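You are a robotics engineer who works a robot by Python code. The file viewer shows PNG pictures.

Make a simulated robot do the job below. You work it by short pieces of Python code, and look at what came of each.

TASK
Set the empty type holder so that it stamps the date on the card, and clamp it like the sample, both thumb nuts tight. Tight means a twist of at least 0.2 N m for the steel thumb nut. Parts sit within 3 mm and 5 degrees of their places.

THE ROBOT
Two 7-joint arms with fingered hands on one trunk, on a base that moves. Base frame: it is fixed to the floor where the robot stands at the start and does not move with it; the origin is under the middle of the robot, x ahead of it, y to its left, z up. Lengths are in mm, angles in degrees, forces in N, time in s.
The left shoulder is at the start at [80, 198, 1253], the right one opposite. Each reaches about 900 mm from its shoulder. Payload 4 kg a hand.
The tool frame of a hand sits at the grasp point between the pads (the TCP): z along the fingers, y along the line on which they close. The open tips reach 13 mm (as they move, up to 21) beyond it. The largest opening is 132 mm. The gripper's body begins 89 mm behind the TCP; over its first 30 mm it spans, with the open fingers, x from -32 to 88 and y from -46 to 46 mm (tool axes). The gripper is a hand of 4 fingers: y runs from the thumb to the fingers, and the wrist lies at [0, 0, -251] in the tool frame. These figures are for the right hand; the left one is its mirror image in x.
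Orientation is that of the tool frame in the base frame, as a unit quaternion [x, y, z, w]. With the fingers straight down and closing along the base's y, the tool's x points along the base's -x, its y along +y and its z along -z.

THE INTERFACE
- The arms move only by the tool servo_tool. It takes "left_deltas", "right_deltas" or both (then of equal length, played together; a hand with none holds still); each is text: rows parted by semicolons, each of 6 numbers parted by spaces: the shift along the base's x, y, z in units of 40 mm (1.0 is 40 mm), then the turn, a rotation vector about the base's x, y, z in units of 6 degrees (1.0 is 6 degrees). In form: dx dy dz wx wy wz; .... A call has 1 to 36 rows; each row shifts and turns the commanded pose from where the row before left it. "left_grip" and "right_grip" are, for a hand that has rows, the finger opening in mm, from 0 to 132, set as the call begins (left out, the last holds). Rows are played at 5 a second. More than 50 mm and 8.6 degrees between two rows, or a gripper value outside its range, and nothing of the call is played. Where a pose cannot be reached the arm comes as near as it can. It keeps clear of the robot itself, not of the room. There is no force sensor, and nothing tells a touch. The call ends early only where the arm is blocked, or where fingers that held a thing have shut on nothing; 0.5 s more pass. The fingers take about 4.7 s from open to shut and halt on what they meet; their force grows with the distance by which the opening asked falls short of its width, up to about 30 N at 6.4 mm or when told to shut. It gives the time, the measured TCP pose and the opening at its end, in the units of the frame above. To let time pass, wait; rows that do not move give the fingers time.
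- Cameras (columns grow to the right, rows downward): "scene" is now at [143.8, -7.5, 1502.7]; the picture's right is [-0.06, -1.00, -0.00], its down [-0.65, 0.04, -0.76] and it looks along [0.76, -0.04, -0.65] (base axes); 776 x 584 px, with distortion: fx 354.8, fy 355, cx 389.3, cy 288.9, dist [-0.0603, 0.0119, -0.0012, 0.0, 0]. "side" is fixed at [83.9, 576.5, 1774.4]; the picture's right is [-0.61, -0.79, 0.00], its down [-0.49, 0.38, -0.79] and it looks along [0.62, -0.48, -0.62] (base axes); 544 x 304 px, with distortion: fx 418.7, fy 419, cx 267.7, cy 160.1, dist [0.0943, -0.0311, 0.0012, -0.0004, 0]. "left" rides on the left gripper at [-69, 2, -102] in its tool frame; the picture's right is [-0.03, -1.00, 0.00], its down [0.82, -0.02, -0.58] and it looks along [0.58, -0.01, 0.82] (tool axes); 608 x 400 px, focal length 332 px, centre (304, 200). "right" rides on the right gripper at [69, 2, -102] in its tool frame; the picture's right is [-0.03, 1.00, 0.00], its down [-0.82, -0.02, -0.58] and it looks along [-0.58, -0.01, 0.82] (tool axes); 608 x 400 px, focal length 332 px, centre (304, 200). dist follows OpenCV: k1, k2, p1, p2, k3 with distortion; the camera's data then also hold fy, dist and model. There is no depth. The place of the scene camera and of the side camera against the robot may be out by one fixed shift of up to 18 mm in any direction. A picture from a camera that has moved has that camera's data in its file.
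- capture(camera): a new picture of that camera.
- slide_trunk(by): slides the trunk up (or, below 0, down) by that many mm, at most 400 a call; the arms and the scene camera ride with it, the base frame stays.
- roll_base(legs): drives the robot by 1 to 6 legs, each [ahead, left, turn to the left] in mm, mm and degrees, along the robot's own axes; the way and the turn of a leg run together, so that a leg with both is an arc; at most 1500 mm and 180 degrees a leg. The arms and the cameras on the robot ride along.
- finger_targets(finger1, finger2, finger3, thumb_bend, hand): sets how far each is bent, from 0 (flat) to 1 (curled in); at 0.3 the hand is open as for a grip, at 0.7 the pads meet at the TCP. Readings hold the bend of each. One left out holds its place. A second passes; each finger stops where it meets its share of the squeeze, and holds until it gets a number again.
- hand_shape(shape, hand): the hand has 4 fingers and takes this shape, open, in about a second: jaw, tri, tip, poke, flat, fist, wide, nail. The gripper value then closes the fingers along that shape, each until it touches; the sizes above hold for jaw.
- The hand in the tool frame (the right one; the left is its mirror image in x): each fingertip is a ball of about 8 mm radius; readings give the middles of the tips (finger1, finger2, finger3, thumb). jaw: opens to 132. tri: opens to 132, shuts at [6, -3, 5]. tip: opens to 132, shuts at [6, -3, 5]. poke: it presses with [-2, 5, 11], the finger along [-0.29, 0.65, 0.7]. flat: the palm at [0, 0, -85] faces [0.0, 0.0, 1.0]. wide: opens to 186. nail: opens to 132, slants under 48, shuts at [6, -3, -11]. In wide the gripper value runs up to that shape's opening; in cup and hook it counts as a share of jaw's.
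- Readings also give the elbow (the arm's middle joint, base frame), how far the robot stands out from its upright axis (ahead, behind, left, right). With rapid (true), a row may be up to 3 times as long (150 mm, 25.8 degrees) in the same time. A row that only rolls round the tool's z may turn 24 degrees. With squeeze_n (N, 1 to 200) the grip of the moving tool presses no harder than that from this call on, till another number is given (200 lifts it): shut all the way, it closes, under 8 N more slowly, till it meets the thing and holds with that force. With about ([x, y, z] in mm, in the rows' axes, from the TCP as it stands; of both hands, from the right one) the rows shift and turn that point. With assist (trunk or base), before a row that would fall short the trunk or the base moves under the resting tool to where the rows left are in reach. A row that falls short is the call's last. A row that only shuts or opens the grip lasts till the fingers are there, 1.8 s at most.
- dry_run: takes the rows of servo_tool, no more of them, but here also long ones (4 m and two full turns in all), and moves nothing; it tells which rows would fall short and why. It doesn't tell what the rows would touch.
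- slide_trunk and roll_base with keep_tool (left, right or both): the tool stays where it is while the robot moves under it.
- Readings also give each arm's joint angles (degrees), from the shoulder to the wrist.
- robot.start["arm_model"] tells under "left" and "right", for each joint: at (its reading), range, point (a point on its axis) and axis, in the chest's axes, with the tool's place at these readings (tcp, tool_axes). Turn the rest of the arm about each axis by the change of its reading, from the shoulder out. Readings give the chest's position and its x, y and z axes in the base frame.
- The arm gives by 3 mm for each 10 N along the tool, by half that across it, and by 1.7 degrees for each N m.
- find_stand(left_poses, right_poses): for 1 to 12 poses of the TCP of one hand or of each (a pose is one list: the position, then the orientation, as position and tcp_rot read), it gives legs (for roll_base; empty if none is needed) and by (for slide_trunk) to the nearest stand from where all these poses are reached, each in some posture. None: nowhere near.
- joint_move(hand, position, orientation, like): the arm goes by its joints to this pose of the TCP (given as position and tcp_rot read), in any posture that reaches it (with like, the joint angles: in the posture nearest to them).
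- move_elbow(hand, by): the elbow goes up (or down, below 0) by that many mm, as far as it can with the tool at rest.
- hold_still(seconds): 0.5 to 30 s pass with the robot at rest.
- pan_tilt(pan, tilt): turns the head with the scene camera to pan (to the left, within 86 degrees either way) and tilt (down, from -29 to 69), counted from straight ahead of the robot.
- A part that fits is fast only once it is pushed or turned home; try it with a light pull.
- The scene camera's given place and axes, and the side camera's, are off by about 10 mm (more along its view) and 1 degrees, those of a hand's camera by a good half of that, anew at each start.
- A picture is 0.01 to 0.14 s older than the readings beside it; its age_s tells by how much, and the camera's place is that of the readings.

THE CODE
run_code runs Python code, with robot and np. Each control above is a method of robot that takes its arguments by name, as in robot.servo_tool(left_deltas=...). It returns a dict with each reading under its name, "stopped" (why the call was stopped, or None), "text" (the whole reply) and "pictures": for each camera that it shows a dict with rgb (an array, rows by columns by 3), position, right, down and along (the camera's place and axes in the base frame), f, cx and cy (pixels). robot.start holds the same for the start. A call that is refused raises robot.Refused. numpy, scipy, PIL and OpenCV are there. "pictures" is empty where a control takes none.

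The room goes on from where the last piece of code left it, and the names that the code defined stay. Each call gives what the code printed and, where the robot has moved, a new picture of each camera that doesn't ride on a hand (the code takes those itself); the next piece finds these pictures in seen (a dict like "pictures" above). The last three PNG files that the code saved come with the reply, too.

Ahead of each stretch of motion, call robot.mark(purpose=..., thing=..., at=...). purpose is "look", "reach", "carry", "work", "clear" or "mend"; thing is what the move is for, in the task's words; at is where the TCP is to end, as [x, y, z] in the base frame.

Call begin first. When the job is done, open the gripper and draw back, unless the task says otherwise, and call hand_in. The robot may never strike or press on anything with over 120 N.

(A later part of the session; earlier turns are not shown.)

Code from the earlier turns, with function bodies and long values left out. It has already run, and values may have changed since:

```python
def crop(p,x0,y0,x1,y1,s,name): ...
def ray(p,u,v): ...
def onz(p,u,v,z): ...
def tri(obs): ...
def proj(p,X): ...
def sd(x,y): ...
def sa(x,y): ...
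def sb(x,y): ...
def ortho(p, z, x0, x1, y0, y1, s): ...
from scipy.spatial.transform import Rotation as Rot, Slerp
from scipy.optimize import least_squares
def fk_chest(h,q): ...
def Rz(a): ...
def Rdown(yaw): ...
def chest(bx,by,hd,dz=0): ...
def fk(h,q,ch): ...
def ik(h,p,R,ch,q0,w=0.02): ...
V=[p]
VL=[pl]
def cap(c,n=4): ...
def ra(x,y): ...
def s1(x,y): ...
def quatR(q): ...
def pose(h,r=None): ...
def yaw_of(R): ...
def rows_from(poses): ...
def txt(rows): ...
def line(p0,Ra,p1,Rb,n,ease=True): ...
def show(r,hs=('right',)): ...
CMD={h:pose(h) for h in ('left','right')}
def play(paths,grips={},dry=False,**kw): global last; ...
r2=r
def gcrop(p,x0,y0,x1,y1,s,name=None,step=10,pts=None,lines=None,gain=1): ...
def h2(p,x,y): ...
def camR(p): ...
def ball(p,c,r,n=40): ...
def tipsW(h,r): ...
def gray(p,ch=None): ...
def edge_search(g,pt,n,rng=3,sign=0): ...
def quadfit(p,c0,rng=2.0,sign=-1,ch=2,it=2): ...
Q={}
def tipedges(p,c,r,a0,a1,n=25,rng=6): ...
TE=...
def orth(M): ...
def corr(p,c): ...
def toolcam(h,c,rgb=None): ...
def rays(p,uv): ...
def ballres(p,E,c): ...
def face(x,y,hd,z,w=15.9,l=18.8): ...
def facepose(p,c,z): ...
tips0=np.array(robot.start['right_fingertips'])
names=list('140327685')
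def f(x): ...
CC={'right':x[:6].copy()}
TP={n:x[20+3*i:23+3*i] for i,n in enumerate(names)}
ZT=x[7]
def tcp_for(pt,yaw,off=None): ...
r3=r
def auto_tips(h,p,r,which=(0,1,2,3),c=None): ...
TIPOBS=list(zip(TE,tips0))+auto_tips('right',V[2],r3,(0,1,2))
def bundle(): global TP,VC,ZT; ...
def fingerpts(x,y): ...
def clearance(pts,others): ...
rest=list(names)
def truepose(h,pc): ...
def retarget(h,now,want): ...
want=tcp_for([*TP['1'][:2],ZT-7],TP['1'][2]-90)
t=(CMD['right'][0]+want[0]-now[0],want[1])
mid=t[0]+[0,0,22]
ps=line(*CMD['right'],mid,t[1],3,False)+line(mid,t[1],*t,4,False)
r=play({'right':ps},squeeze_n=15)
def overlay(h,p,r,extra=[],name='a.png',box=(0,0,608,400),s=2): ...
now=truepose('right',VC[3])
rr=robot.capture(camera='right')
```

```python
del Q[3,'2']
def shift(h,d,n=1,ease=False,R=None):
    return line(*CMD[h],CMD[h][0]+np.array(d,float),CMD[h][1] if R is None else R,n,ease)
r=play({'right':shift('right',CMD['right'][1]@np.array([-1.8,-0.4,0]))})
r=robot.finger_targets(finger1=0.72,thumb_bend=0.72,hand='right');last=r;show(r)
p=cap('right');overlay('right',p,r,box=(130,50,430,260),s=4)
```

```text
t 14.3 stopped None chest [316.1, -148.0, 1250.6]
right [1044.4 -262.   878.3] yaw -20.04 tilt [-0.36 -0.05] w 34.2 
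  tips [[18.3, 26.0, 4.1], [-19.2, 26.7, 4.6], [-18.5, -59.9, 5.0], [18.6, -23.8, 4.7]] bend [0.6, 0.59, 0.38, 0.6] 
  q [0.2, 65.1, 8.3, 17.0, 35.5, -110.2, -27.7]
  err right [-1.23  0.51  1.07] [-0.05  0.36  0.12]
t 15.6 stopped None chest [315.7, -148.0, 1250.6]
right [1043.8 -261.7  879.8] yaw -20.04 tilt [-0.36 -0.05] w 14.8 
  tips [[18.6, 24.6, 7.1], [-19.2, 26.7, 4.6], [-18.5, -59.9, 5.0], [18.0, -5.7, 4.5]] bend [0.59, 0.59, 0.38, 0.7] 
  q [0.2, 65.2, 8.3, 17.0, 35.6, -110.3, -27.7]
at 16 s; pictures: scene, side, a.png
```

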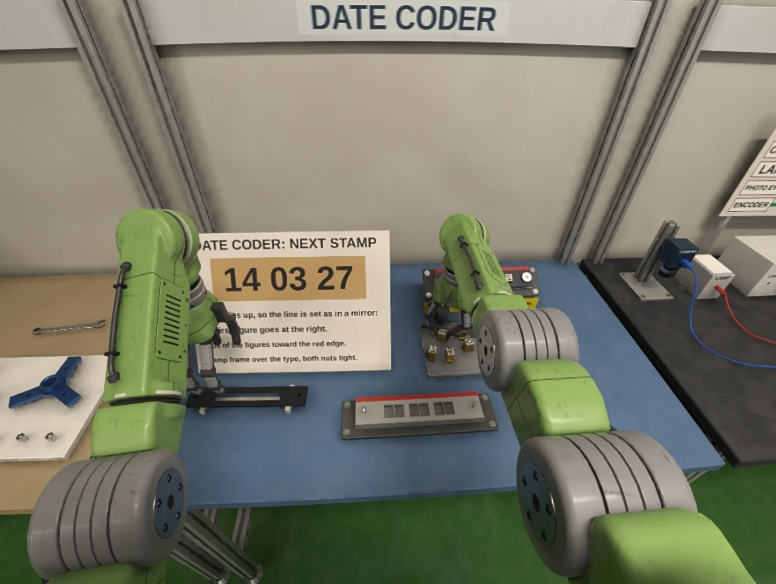

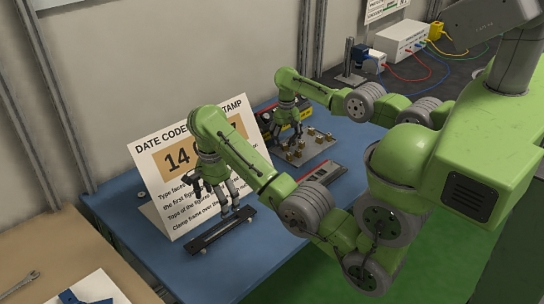

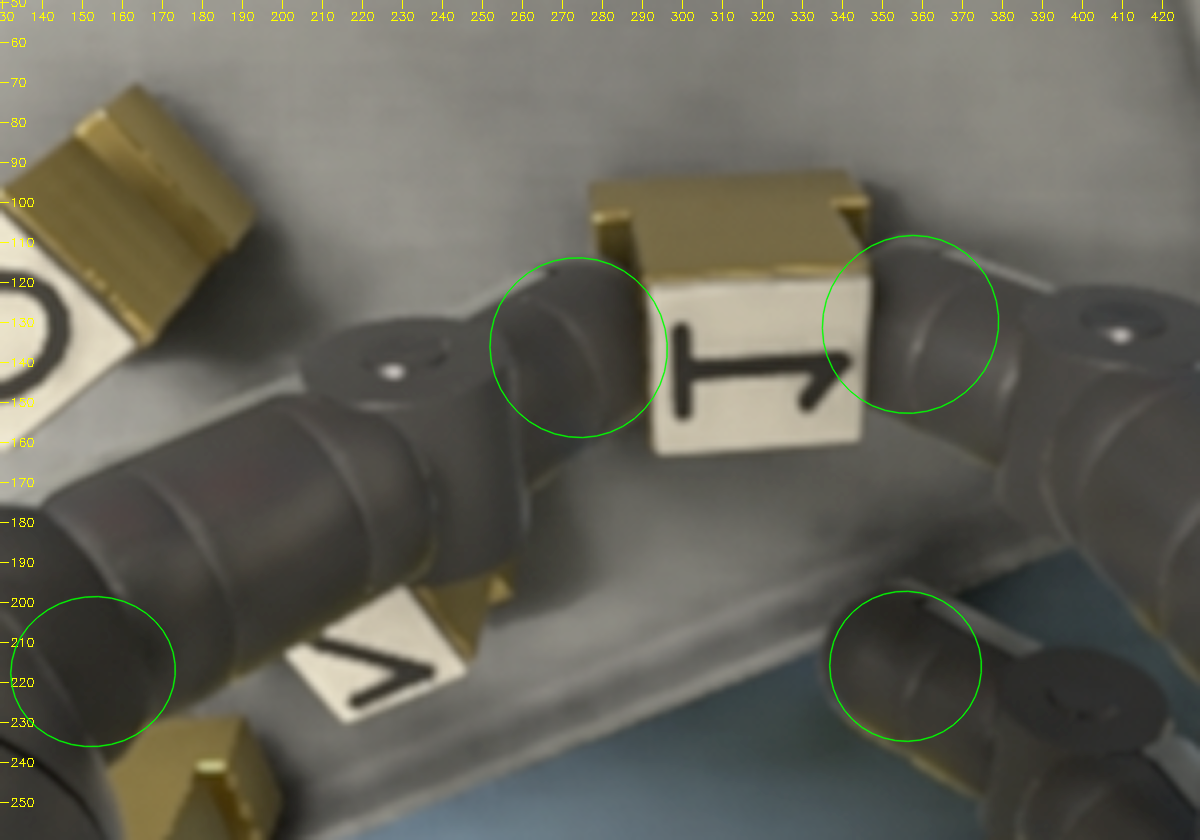

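```python
tc=toolcam('right',CC['right'])
# piece frame: a = toward figure top, b = left of it, z up, origin = centre of face
def piecepts(l=18.8,w=15.9,H=27,fl=25,fh=9):
    return np.array([[l/2,w/2,0],[l/2,-w/2,0],[-l/2,-w/2,0],[-l/2,w/2,0],[-fl/2,w/2,-H],[fl/2,w/2,-H],[-fl/2,w/2,fh-H],[fl/2,w/2,fh-H]])
RP=np.array([[0,1,0],[1,0,0],[0,0,-1.]])
def pnp(uv,M,cam,x0=(18,0,-2,0,0,0),Rb=RP):
    f=lambda x:(proj(cam,M@(Rot.from_rotvec(np.radians(x[3:])).as_matrix()@Rb).T+x[:3])-uv).ravel()
    s=least_squares(f,np.array(x0,float));return s.x,np.sqrt(np.mean(s.fun**2))
uv0=np.array([(316,125.5),(314.6,167.8),(263.2,167.8),(260,125.5),(258,98.7),(322.5,98.8),(255,107.8),(325,107.8)])
def f(x): return np.r_[(proj(tc,piecepts(*x[6:])@(Rot.from_rotvec(np.radians(x[3:6])).as_matrix()@RP).T+x[:3])-uv0).ravel(),x[3:5]/.3,(x[2]+2.2)/1]
s=least_squares(f,[18,0,-2,0,0,0,18.8,15.9,27,25,9]);print(s.x,np.sqrt(np.mean(s.fun**2)));PD=s.x[6:]
uv=np.array([(347,117.8),(344.6,159),(293.3,162.6),(291.3,119.8),(277,95),(341.5,91.5),(277.5,103.5),(346,99.5)])
print(pnp(uv,piecepts(*PD),tc))
gcrop(p,260,80,380,175,10,'a.png',gain=1.3)
```

```text
[16.88 -0.33 -2.2  -0.04 -0.01  1.13 18.68 16.19 27.48 26.14 10.52] 0.21618629836245976
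(array([18.5 , 10.32, -0.49,  5.87,  0.09, -0.24]), np.float64(0.4117925150436261))
at 16 s; pictures: a.png
```

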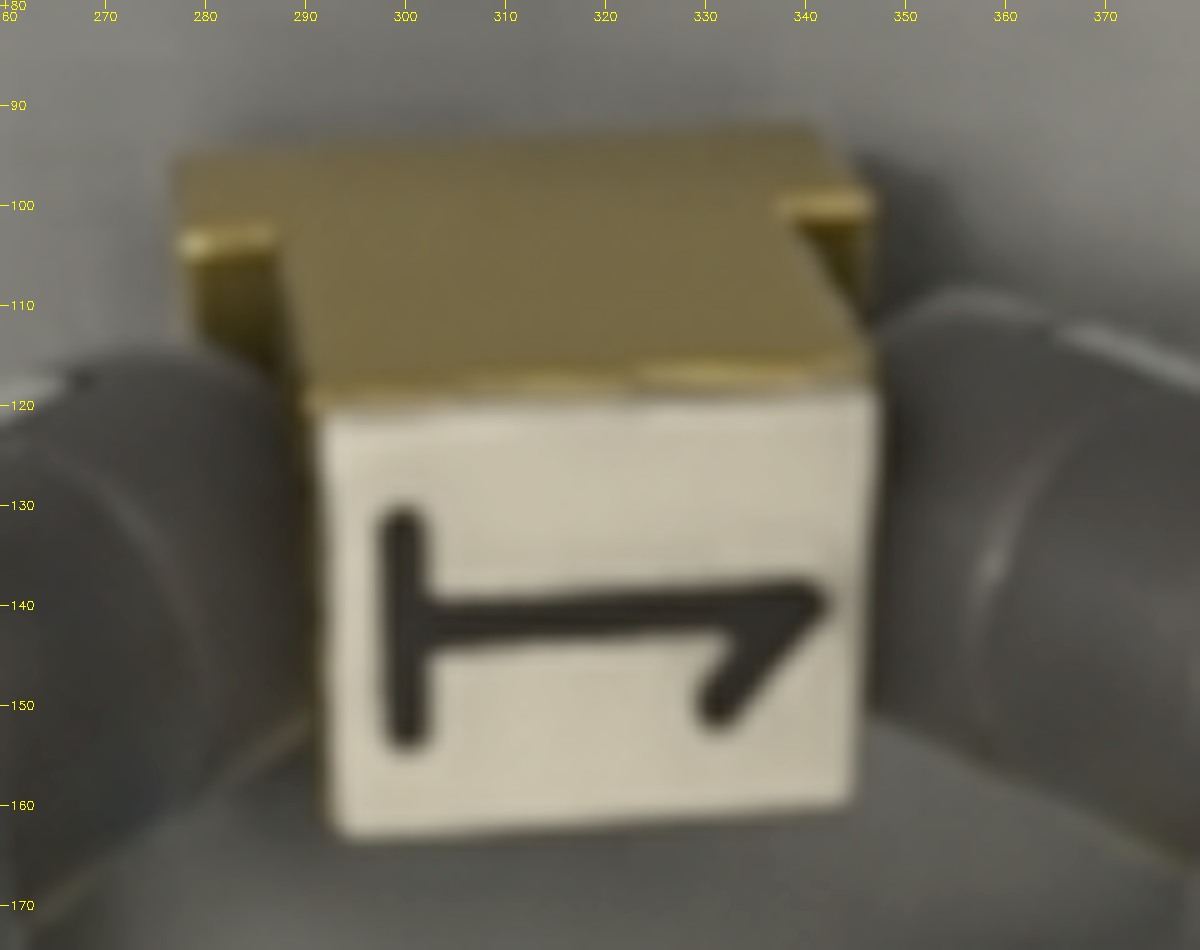

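```python
gcrop(VL[0],330,30,608,170,5,'a.png')
gcrop(VL[1],210,270,320,400,8,'b.png')
# left tips
tl0=np.array(robot.start['left_fingertips']);tl1=np.array(r2['left_fingertips'])
CC['left']=np.array([0,0,7.,0,0,0])
for it in range(3):
    TIPL=auto_tips('left',VL[1],r2,(0,1,2,3))
    TIPL=[(E[3:-3],t) for E,t in TIPL]
    for (E,t),sl in zip(auto_tips('left',VL[0],robot.start,(0,1,2,3)),[slice(6,None),slice(6,None),slice(0,-6),slice(0,-6)]): TIPL.append((E[sl],t))
    def f(x):
        t_=toolcam('left',x);return np.concatenate([x/np.array([4,4,6,.5,.5,.5])]+[(ballres(t_,E,t)-8.16)/1.5 for E,t in TIPL])
    s=least_squares(f,CC['left'],loss='soft_l1');CC['left']=s.x;print(s.x,np.sqrt(np.mean(s.fun**2)))
gcrop(VL[1],100,90,520,260,3,'c.png',pts=np.vstack([e for e,t in TIPL[:4]]),lines=[ball(toolcam('left',CC['left']),t,8) for t in tl1])
```

```text
[ 0.42  0.03  8.87  0.05 -0.2   0.5 ] 0.3673909832584525
[ 0.19 -0.02  9.04  0.01 -0.14  0.57] 0.33030274280815847
[ 0.17  0.04  9.05  0.02 -0.14  0.6 ] 0.3264451128494717
at 16 s; pictures: a.png, b.png, c.png
```

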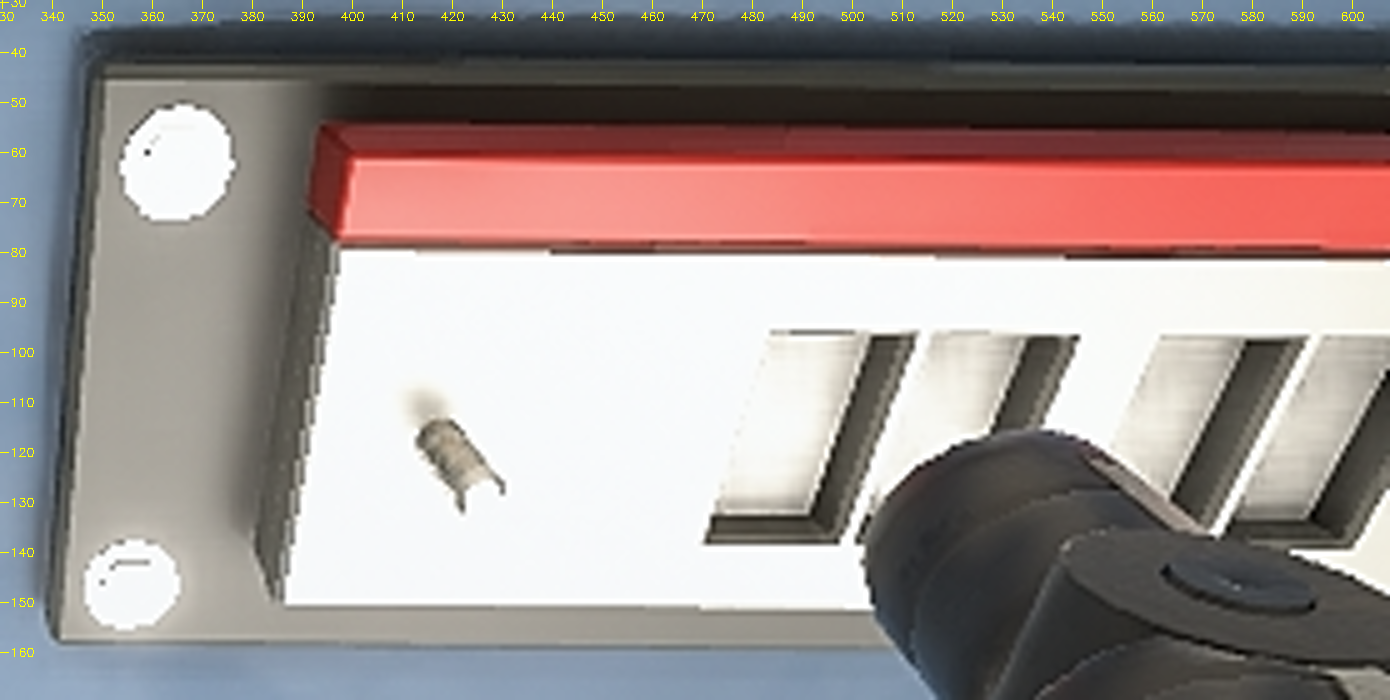

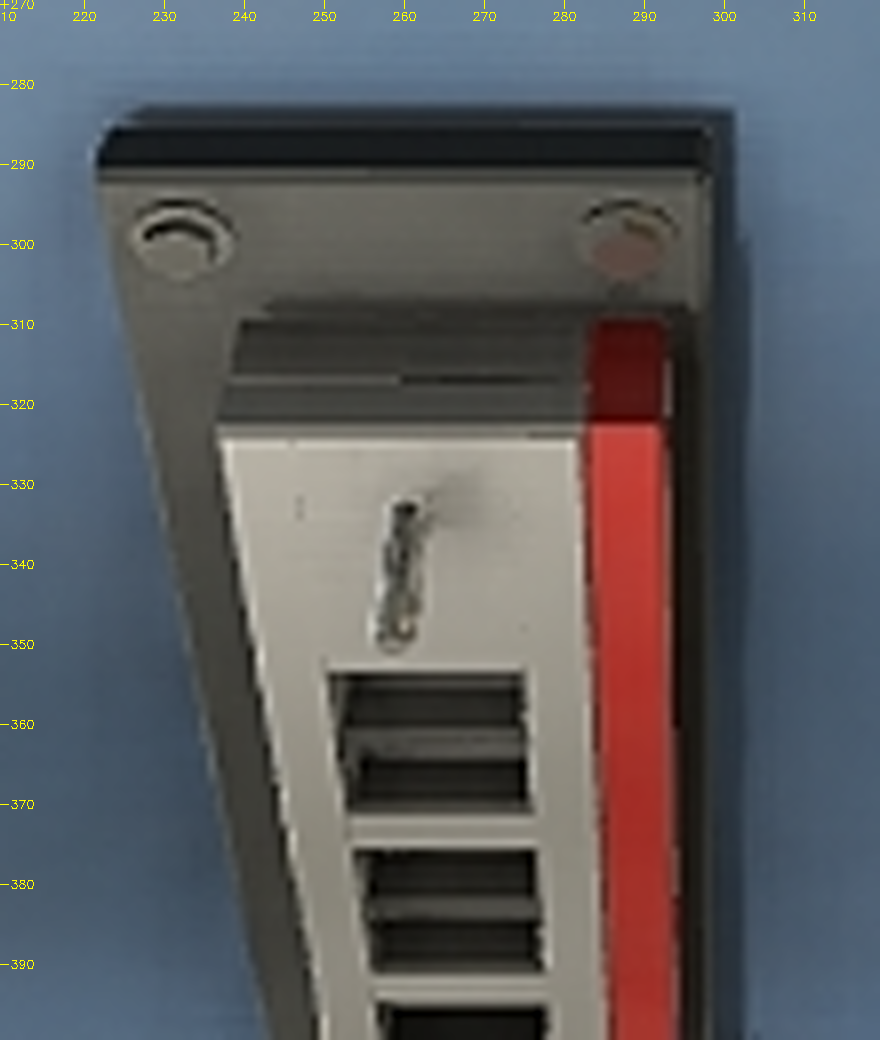

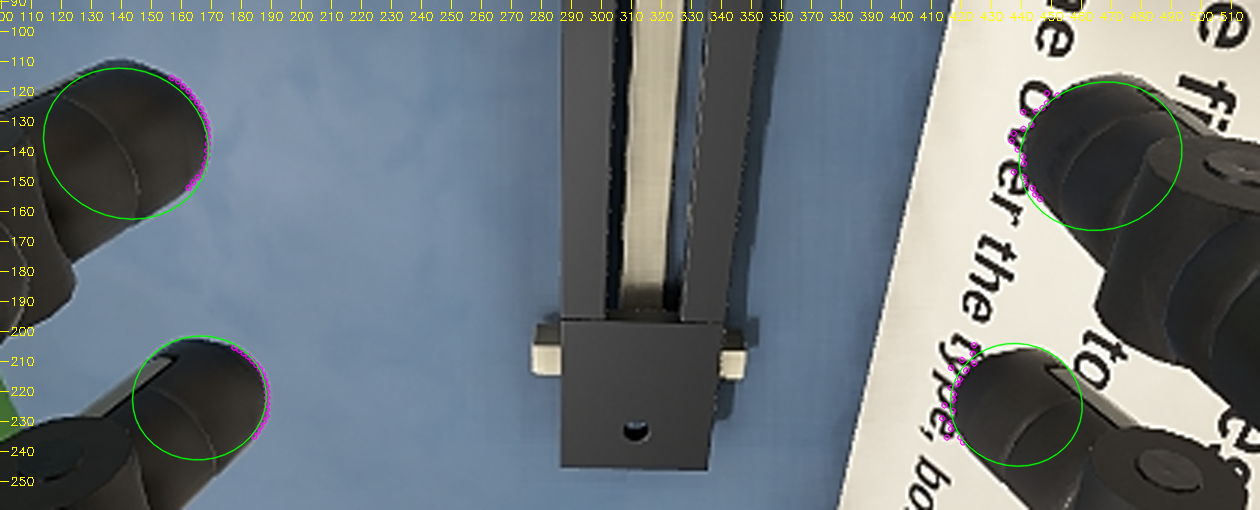

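```python
L0=corr(VL[0],CC['left']);L1=corr(VL[1],CC['left'])
for n,a,b in [('blockFL',(386.5,150.3),(237,324.2)),('blockBL',(397.5,79.5),(281.7,324.3)),('p6FL',(470.3,138.2),(250.3,353.3)),('p6BL',(483.3,95.5),(275,353.2)),('p5BR',(545.7,96.5),(276.3,371.2)),
  ('plateFL',(342,157.5),(221.7,292.2)),('plateBL',(350.5,45.5),(297.5,292.3)),('studtop',(426.3,131),(258.8,349.5)),('hole',(201.5,21.7),(311.8,233))]:
    print(n,tri([(L0,*a),(L1,*b)]))
for z in (872,875):
    print(z,[onz(L0,*u,z)[:2] for u in [(483.3,95.5),(513.3,96),(497.3,138.3),(470.3,138.2),(516,96),(545.7,96.5),(561.5,96.7),(591.7,97),(416.5,117)]])
    print([onz(VC[0],*u,z)[:2] for u in [(567,53.3),(597.5,52.8),(588,1),(513,30),(474,70.5)]])
print('floor',[onz(L0,491.5,132.5,z) for z in (862,864,866)])
```

```text
blockFL (array([787.98, -75.71, 880.  ]), [0.12, 0.12])
blockBL (array([833.69, -69.19, 880.41]), [0.09, 0.09])
p6FL (array([ 803.96, -127.12,  880.81]), [0.01, 0.01])
p6BL (array([ 831.46, -123.1 ,  880.89]), [0.08, 0.08])
p5BR (array([ 836.14, -160.1 ,  881.72]), [0.07, 0.07])
plateFL (array([768.79, -51.31, 860.7 ]), [0.06, 0.06])
plateBL (array([845.57, -40.7 , 861.41]), [0.84, 0.84])
studtop (array([812.55, -88.55, 898.58]), [0.79, 0.79])
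hole (array([847.43,  46.5 , 867.85]), [0.82, 0.82])
872 [array([ 829.34, -128.26]), array([ 831.58, -147.15]), array([ 802.95, -150.7 ]), array([ 800.57, -132.45]), array([ 831.8 , -148.84]), array([ 834.02, -167.59]), array([ 835.24, -177.56]), array([ 837.62, -196.61]), array([810.15, -91.25])]
[array([ 848.72, -251.57]), array([ 846.45, -232.77]), array([ 820.94, -255.12]), array([ 839.8 , -291.16]), array([ 864.68, -305.24])]
875 [array([ 830.08, -126.51]), array([ 832.29, -145.12]), array([ 804.08, -148.62]), array([ 801.73, -130.63]), array([ 832.51, -146.78]), array([ 834.69, -165.26]), array([ 835.9 , -175.09]), array([ 838.25, -193.87]), array([811.17, -90.03])]
[array([ 848.37, -253.86]), array([ 846.13, -235.32]), array([ 820.97, -257.37]), array([ 839.58, -292.92]), array([ 864.12, -306.8 ])]
floor [array([ 802.85, -151.49,  862.  ]), array([ 803.56, -150.16,  864.  ]), array([ 804.28, -148.83,  866.  ])]
at 16 s; pictures: none, as the robot has not moved
```

```python
HP=np.array([825.6,-192.3,7.2]);ZH=879.
POS=dict(zip('140327',[-58,-38,-10,10,38,58]))
def hpt(a,b,z,H=None):
    H=HP if H is None else H
    return np.array([H[0],H[1],z])+Rz(H[2])@np.array([a,b,0.])
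def inhand(x,Rb=RP): return np.array(x[:3]),Rot.from_rotvec(np.radians(x[3:6])).as_matrix()@Rb
def tcp_to_put(ih,pt,Rw):
    R=Rw@ih[1].T;return np.array(pt)-R@ih[0],R
def rot_interp(Ra,Rb,s,dyaw=None):
    if dyaw is None: dyaw=yaw_of(Rb)-yaw_of(Ra)
    rv=Rot.from_matrix(Rz(-dyaw)@Rb@Ra.T).as_rotvec()
    return Rz(dyaw*s)@Rot.from_rotvec(rv*s).as_matrix()@Ra
def arch(a,b,up0=20,up1=20,dyaw=None,vmax=32,nmin=6):
    if dyaw is None: dyaw=yaw_of(b[1])-yaw_of(a[1])
    P0,P3=a[0],b[0];P1=P0+[0,0,up0];P2=P3+[0,0,up1]
    for n in range(nmin,60):
        out=[]
        for i in range(1,n+1):
            s=i/n;e=0.75*s+0.25*(3*s*s-2*s**3)
            out.append(((1-s)**3*P0+3*s*(1-s)**2*P1+3*s*s*(1-s)*P2+s**3*P3,rot_interp(a[1],b[1],e,dyaw)))
        rw=np.array(rows_from([a]+out))
        if np.linalg.norm(rw[:,:3],axis=1).max()*40<vmax and np.linalg.norm(rw[:,3:],axis=1).max()*6<8.4: return out
def lift(h,zs): return [(CMD[h][0]+[0,0,z],CMD[h][1]) for z in zs]
xh,_=pnp(uv,piecepts(*PD),tc)
t=tcp_to_put(inhand(xh),hpt(0,POS['1'],ZH+27.5+12),Rz(HP[2]))
ps=lift('right',[5,14,25,37]);ps+=arch(ps[-1],t,25,20)
robot.mark(purpose="carry",thing="type figure 1 to the right-hand pocket",at=(t[0]-[0,0,22]).round().tolist())
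play({'right':ps},dry=True)
r=play({'right':ps})
def pocket(b,z=None,H=None,l=28,w=18):
    z=ZH if z is None else z
    return np.array([hpt(sa_*l/2,b+sb_*w/2,z,H) for sa_,sb_ in [(1,1),(1,-1),(-1,-1),(-1,1),(1,1)]])
p=cap('right');W=[p];pc=corr(p,CC['right'])
overlay('right',p,r,[proj(pc,pocket(b)) for b in POS.values()])
gcrop(p,230,30,400,180,7,'b.png',gain=1.2)
```

```text
every row is in reach
right fingertips at the last pose, as now bent (base frame): [[846.0, -247.0, 913.0], [851.0, -283.0, 915.0], [766.0, -294.0, 906.0], [816.0, -251.0, 913.0]]
t 19.7 stopped None chest [315.4, -148.1, 1253.3]
right [ 823.2 -267.9  917.7] yaw -82.77 tilt [5.57 0.43] w 14.8 
  tips [[17.7, 27.0, 8.4], [-19.2, 26.7, 4.6], [-18.5, -59.9, 5.0], [18.0, -1.9, 4.3]] bend [0.58, 0.59, 0.38, 0.7] 
  q [-2.7, -27.6, 96.3, 45.4, 52.9, -139.1, 55.6]
  err right [-1.77  1.54  0.72] [-0.23  0.26  0.26]
at 20 s; pictures: scene, side, a.png, b.png
```

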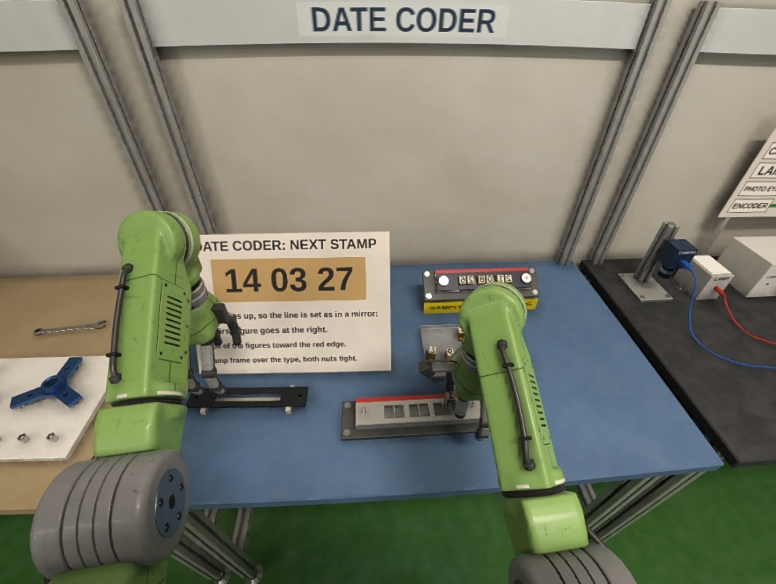

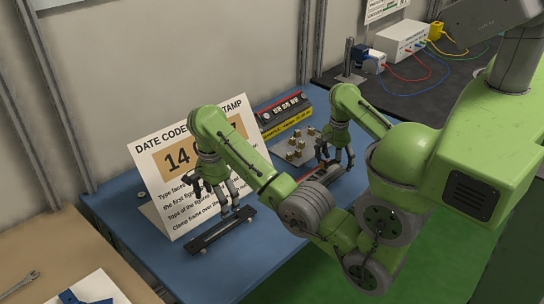

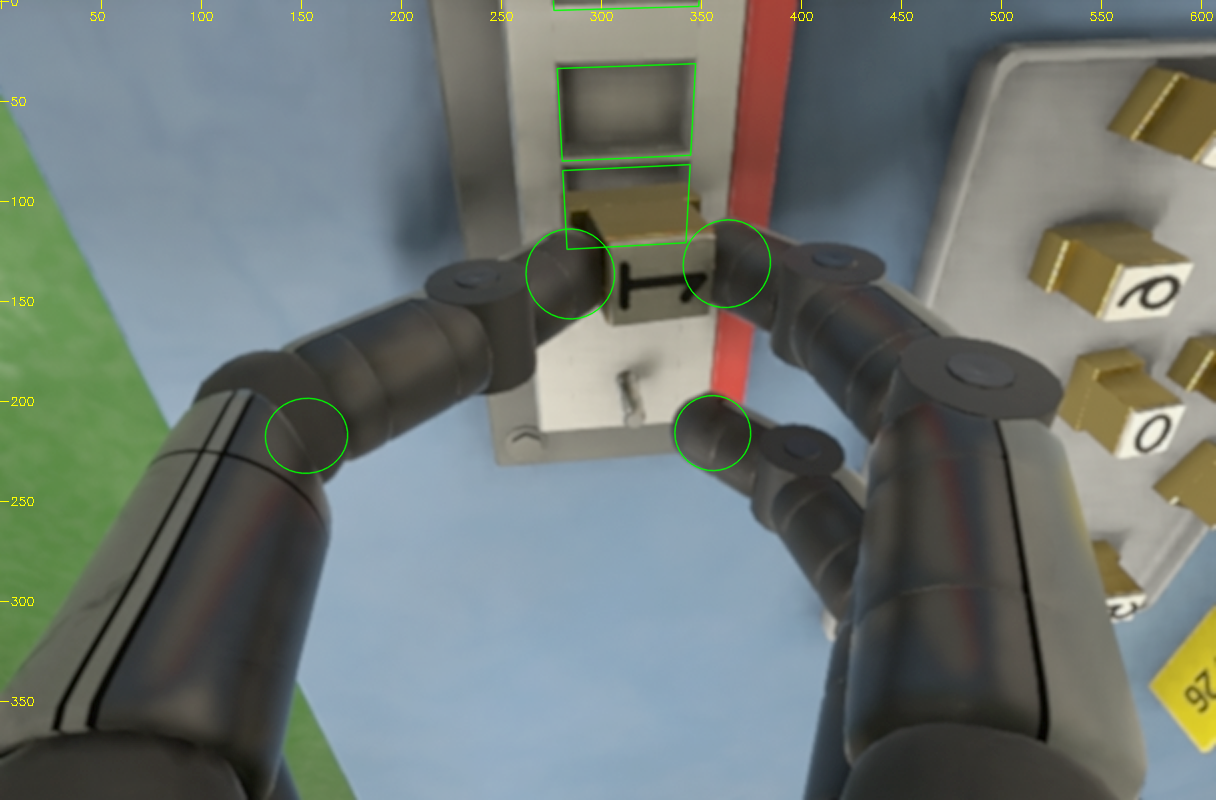

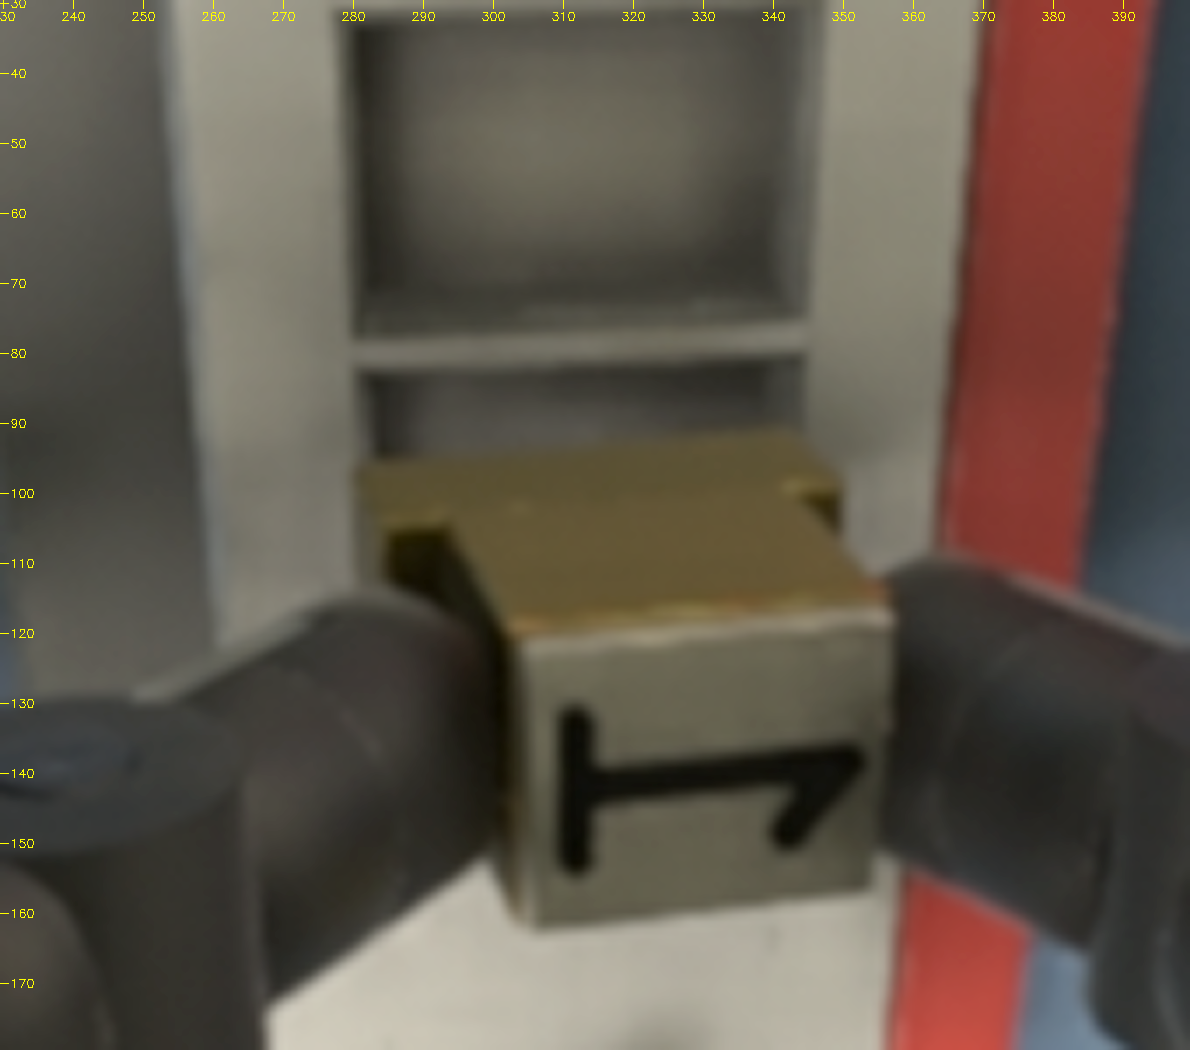

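```python
p2=cap('right');print(np.abs(p2['rgb'].astype(float)-p['rgb'])[90:170,270:370].mean())
uv=np.array([(357,116.3),(354.5,156.8),(304,162.4),(302.5,120.3),(280.3,96),(343.7,90.7),(283.5,104.5),(350,98.3)])
xh,e=pnp(uv,piecepts(*PD),tc);print(xh,e)
q4=quadfit(p,[(347,29),(344.5,75),(280.3,78),(277.5,31)],sign=+1,ch=None);print(q4)
for z in (878,879,880,881): print(z,facepose(pc,q4,z), hpt(0,-38,z))
gcrop(p,230,0,410,240,5,'b.png',gain=1.2,lines=[np.r_[q4,q4[:1]]])
```

```text
1.553875
[18.37 14.04  0.35 11.16 -0.05 -0.51] 0.628528632897538
[[347.99  28.68]
 [345.02  75.67]
 [280.    78.13]
 [277.45  30.9 ]]
878 (array([ 830.37, -229.35,    6.92]), np.float64(28.527484252913116), np.float64(18.40398333332513)) [ 830.36 -230.    878.  ]
879 (array([ 830.22, -229.16,    6.92]), np.float64(28.334196062897217), np.float64(18.279287002024216)) [ 830.36 -230.    879.  ]
880 (array([ 830.06, -228.97,    6.92]), np.float64(28.140907872881208), np.float64(18.154590670723323)) [ 830.36 -230.    880.  ]
881 (array([ 829.91, -228.78,    6.92]), np.float64(27.947619682865195), np.float64(18.029894339422448)) [ 830.36 -230.    881.  ]
at 20 s; pictures: b.png
```

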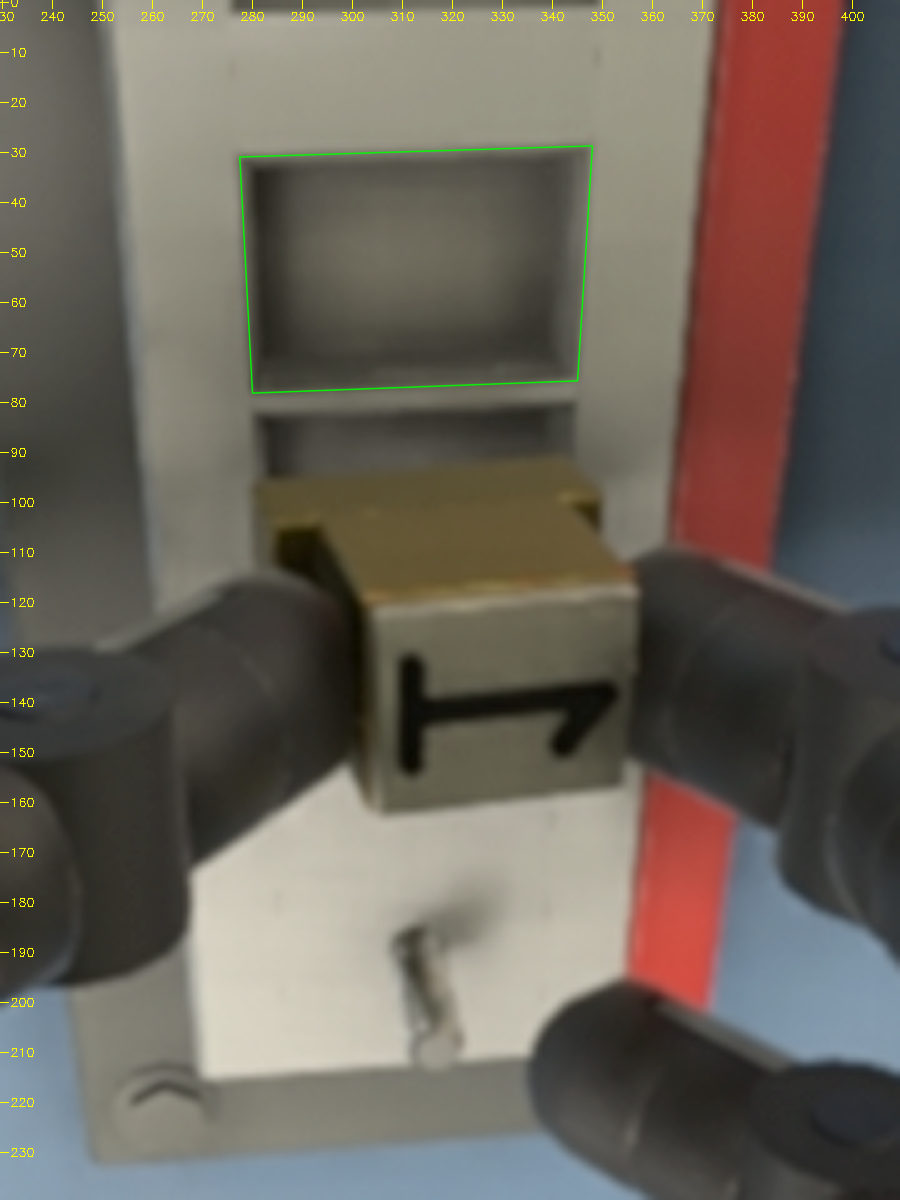

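```python
ZH=880.
def holder_from(pc,q,b):
    (x,y,a),l,w=facepose(pc,q,ZH);c=np.array([x,y,0])-Rz(a)@np.array([0,b,0.]);return np.array([c[0],c[1],a])
Hn=holder_from(pc,q4,-38);now=truepose('right',pc);print(Hn,now[0],CMD['right'][0])
want=tcp_to_put(inhand(xh),hpt(0,-58,ZH+27.5+3,Hn),Rz(Hn[2]))
t=retarget('right',now,want)
r=play({'right':line(*CMD['right'],*t,3)})
p=cap('right');W.append(p);pc=corr(p,CC['right'])
def piecelines(cam,ih):
    M=piecepts(*PD)@ih[1].T+ih[0];u=proj(cam,M);return [(u[[0,1,2,3,0]],(255,0,255)),(u[[6,4,5,7]],(255,0,255))]
q4=quadfit(p,proj(pc,pocket(-38,H=Hn)[:4]),rng=3,sign=+1,ch=None);print(facepose(pc,q4,ZH))
gcrop(p,240,0,420,190,6,'b.png',gain=1.2,lines=[np.r_[q4,q4[:1]]]+piecelines(tc,inhand(xh)))
```

```text
[ 825.49 -191.25    6.92] [ 821.86 -268.85  918.32] [ 824.97 -269.44  916.98]
t 20.8 stopped None chest [315.2, -149.1, 1248.5]
right [ 822.3 -268.3  906.4] yaw -83.56 tilt [11.31  1.36] w 14.8 
  tips [[17.7, 27.0, 8.4], [-19.2, 26.7, 4.6], [-18.5, -59.9, 5.0], [18.0, -1.9, 4.3]] bend [0.58, 0.59, 0.38, 0.7] 
  q [-2.9, -33.6, 92.1, 57.7, 47.9, -132.2, 51.6]
  err right [-1.57  0.91 -0.35] [-0.12  0.02  0.15]
(array([ 830.07, -228.43,    9.81]), np.float64(28.153548293878067), np.float64(17.75264029514628))
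at 21 s; pictures: scene, side, b.png
```

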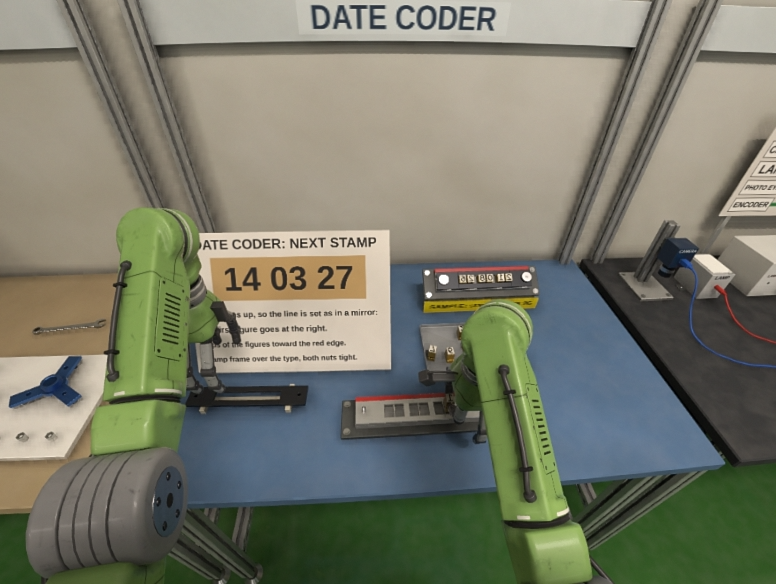

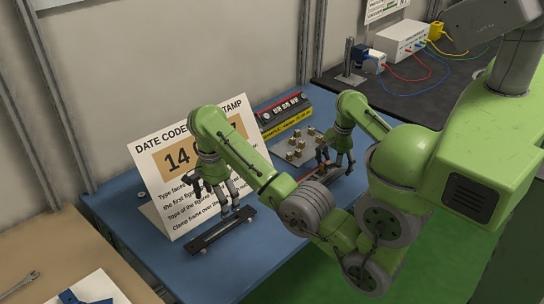

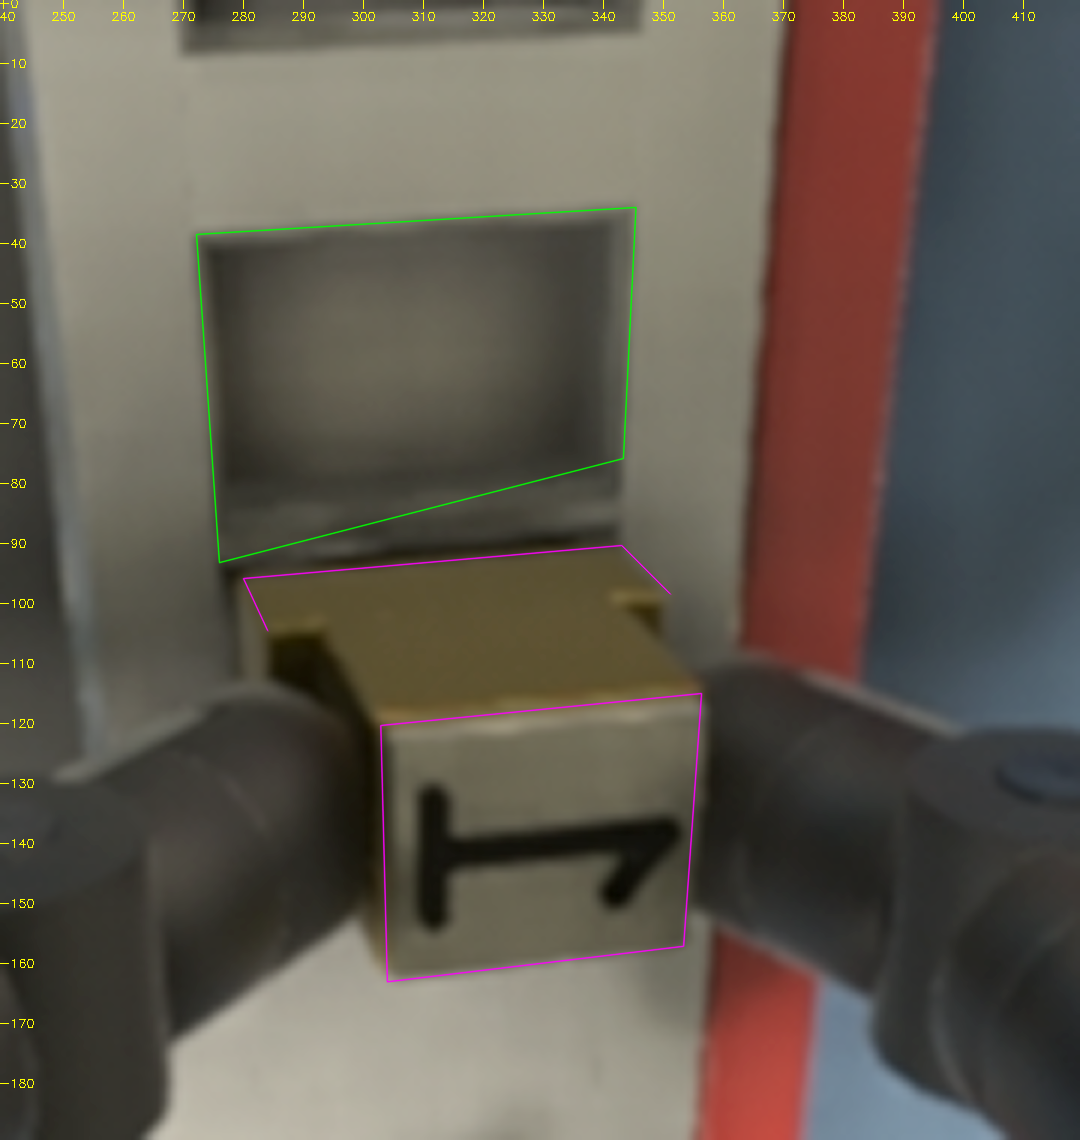

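```python
def fitH(pc,obs,H0=None):
    f=lambda H:np.concatenate([proj(pc,hpt(a,b,ZH,H))[0]-u for (a,b),u in obs]+[[(H[2]-7.1)/0.5]])
    s=least_squares(f,HP if H0 is None else H0);print('H',s.x,'rms',np.sqrt(np.mean(s.fun**2)));return s.x
Hn=fitH(pc,[((-14,-29),(272,38.4)),((14,-29),(345.5,34)),((-14,-49),(276,93)),((14,-49),(342.7,87)),((-14,-19),(269.5,9)),((14,-19),(346.3,5))])
now=truepose('right',pc)
def rel(now,ih,H,b):
    c=now[0]+now[1]@(ih[0]+ih[1]@[0,0,-27.5]);Rw=now[1]@ih[1]
    print('bottom rel',Rz(-H[2])@(c-hpt(0,b,ZH,H)),'rot',np.degrees(Rot.from_matrix(Rz(-H[2])@Rw).as_rotvec()))
rel(now,inhand(xh),Hn,-58);print(now[0]-CMD['right'][0])
```

```text
H [ 825.31 -191.      7.12] rms 0.5340497840129895
bottom rel [0.33 0.5  2.29] rot [ 0.06 -0.25 -0.12]
[-2.89  1.34  0.56]
at 21 s; pictures: none, as the robot has not moved
```

```python
c0=CMD['right'][0]+Rz(7.1)@np.array([-.3,-.5,0]);R_=CMD['right'][1]
r=play({'right':[(c0+[0,0,z],R_) for z in (-1,-3.5,-6.5,-9.5,-11.6)]})
p=cap('right');pc=corr(p,CC['right'])
gcrop(p,240,0,420,190,6,'b.png',gain=1.2,lines=piecelines(tc,inhand(xh)))
rel(truepose('right',pc),inhand(xh),Hn,-58)
```

```text
t 22.2 stopped None chest [315.7, -149.1, 1248.5]
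right [ 821.  -269.5  896. ] yaw -83.56 tilt [11.31  1.36] w 14.9 
  tips [[17.6, 27.6, 8.2], [-19.2, 26.7, 4.6], [-18.5, -59.9, 5.0], [18.0, -0.4, 3.4]] bend [0.57, 0.59, 0.38, 0.71] 
  q [-2.8, -33.9, 90.2, 58.7, 46.4, -130.0, 50.1]
  err right [-2.64  0.25  0.85] [-0.12  0.02  0.15]
bottom rel [-0.31 -0.58 -9.65] rot [-0.01 -0.26 -0.15]
at 22 s; pictures: scene, side, b.png
```

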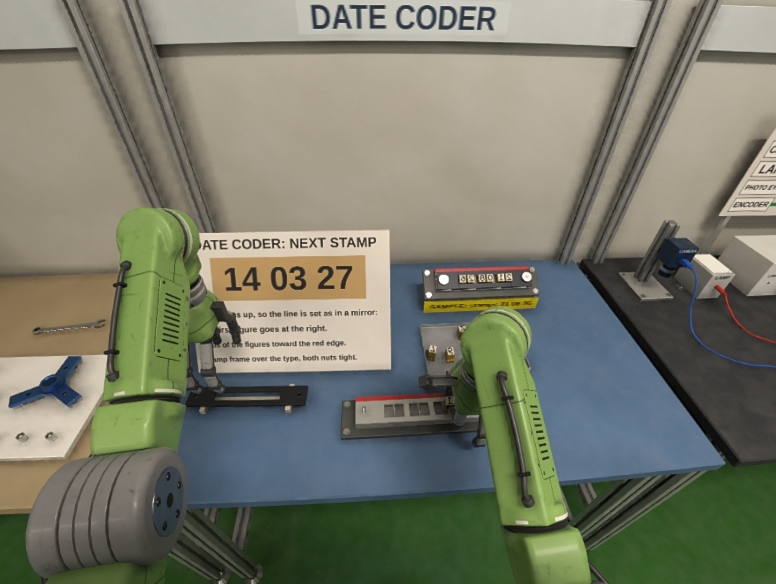

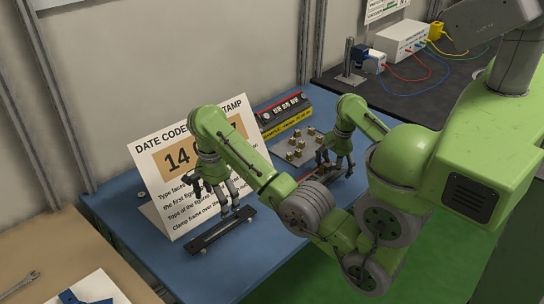

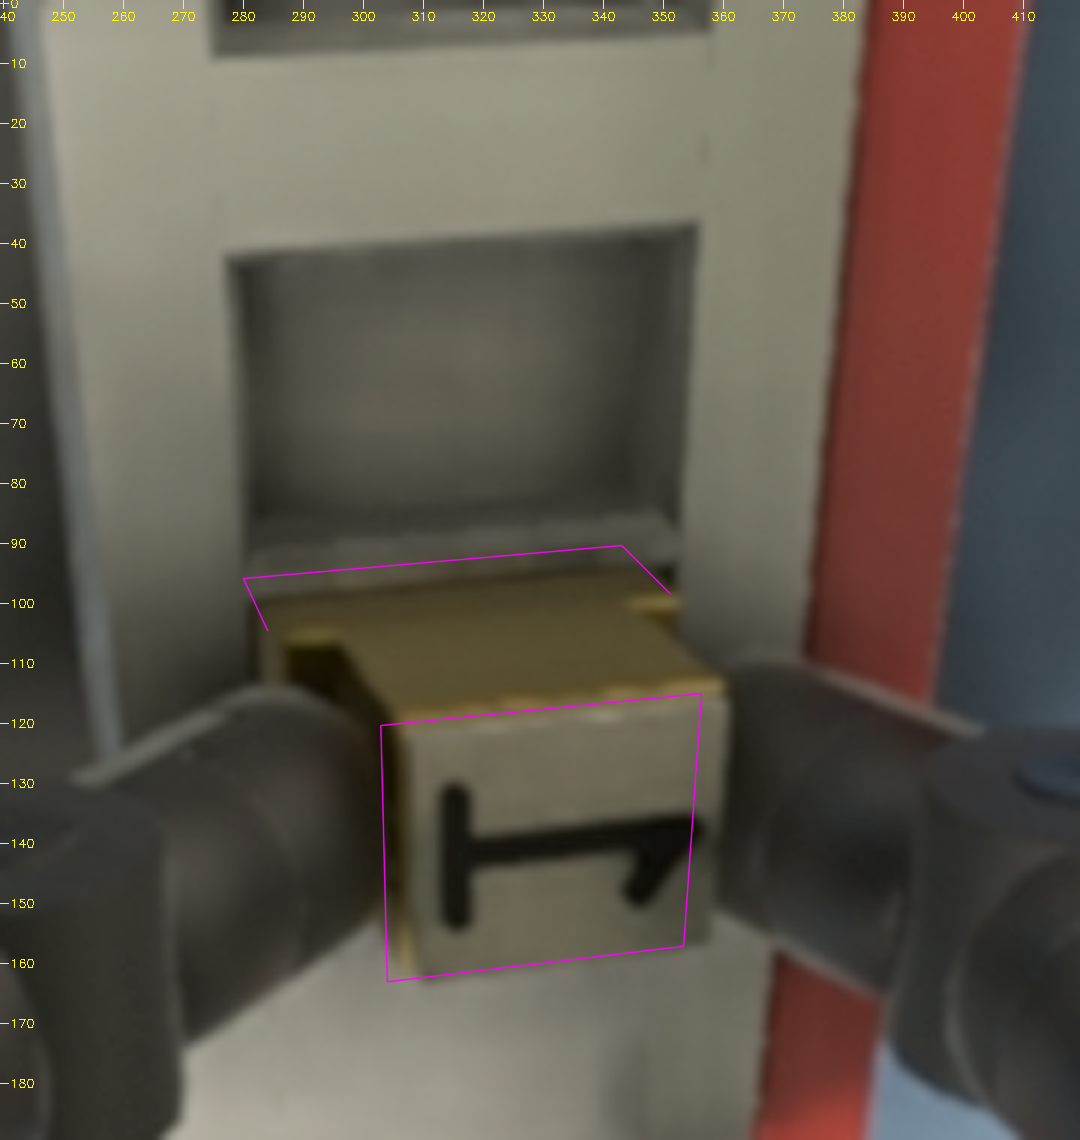

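```python
robot.mark(purpose="clear",thing="type figure 1",at=(CMD['right'][0]+[0,0,28]).round().tolist())
r=robot.finger_targets(finger1=0.52,thumb_bend=0.64,hand='right');last=r;show(r)
r=play({'right':lift('right',[5,15,28])})
p=cap('right');gcrop(p,220,0,430,240,4,'a.png',gain=1.2)
t=tcp_for([*TP['4'][:2],ZT+18],TP['4'][2]-270)
robot.mark(purpose="reach",thing="type figure 4",at=(t[0]-[0,0,25]).round().tolist())
ps=arch(CMD['right'],(t[0]+[2,-1,-.5],t[1]),20,35)
r=play({'right':ps},{'right':36})
V.append(cap('right'));pc=corr(V[-1],CC['right'])
overlay('right',V[-1],r,[proj(pc,face(*TP[n],ZT))[[0,1,2,3,0]] for n in '485'],name='b.png')
```

```text
t 23.4 stopped None chest [315.1, -149.1, 1248.5]
right [ 819.9 -268.8  895. ] yaw -83.56 tilt [11.31  1.36] w 40.9 
  tips [[17.8, 38.1, 6.0], [-19.2, 26.7, 4.6], [-18.5, -59.9, 5.0], [17.9, -17.8, 5.1]] bend [0.52, 0.59, 0.38, 0.64] 
  q [-2.8, -34.0, 90.3, 58.7, 46.5, -130.1, 50.2]
t 24.4 stopped None chest [315.2, -149.0, 1248.5]
right [ 822.5 -267.9  922.8] yaw -83.56 tilt [11.31  1.36] w 40.3 
  tips [[18.0, 36.4, 5.3], [-19.2, 26.7, 4.6], [-18.5, -59.9, 5.0], [17.9, -17.8, 5.1]] bend [0.52, 0.59, 0.38, 0.64] 
  q [-2.8, -33.5, 95.2, 55.9, 49.5, -134.5, 53.1]
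  err right [-1.14  1.85 -0.35] [-0.12  0.02  0.15]
t 27.0 stopped None chest [316.8, -148.6, 1245.1]
right [ 973.8 -437.4  902.4] yaw -97.38 tilt [-0.41 -0.05] w 35.7 
  tips [[18.2, 26.3, 5.8], [-19.2, 26.7, 4.6], [-17.9, -25.8, 4.5], [17.7, -25.9, 5.0]] bend [0.59, 0.59, 0.59, 0.59] 
  q [17.2, 31.8, 52.1, 19.7, 47.2, -130.6, 44.4]
  err right [-2.79  0.08  0.53] [-0.05  0.41 -0.02]
at 27 s; pictures: scene, side, a.png, b.png
```

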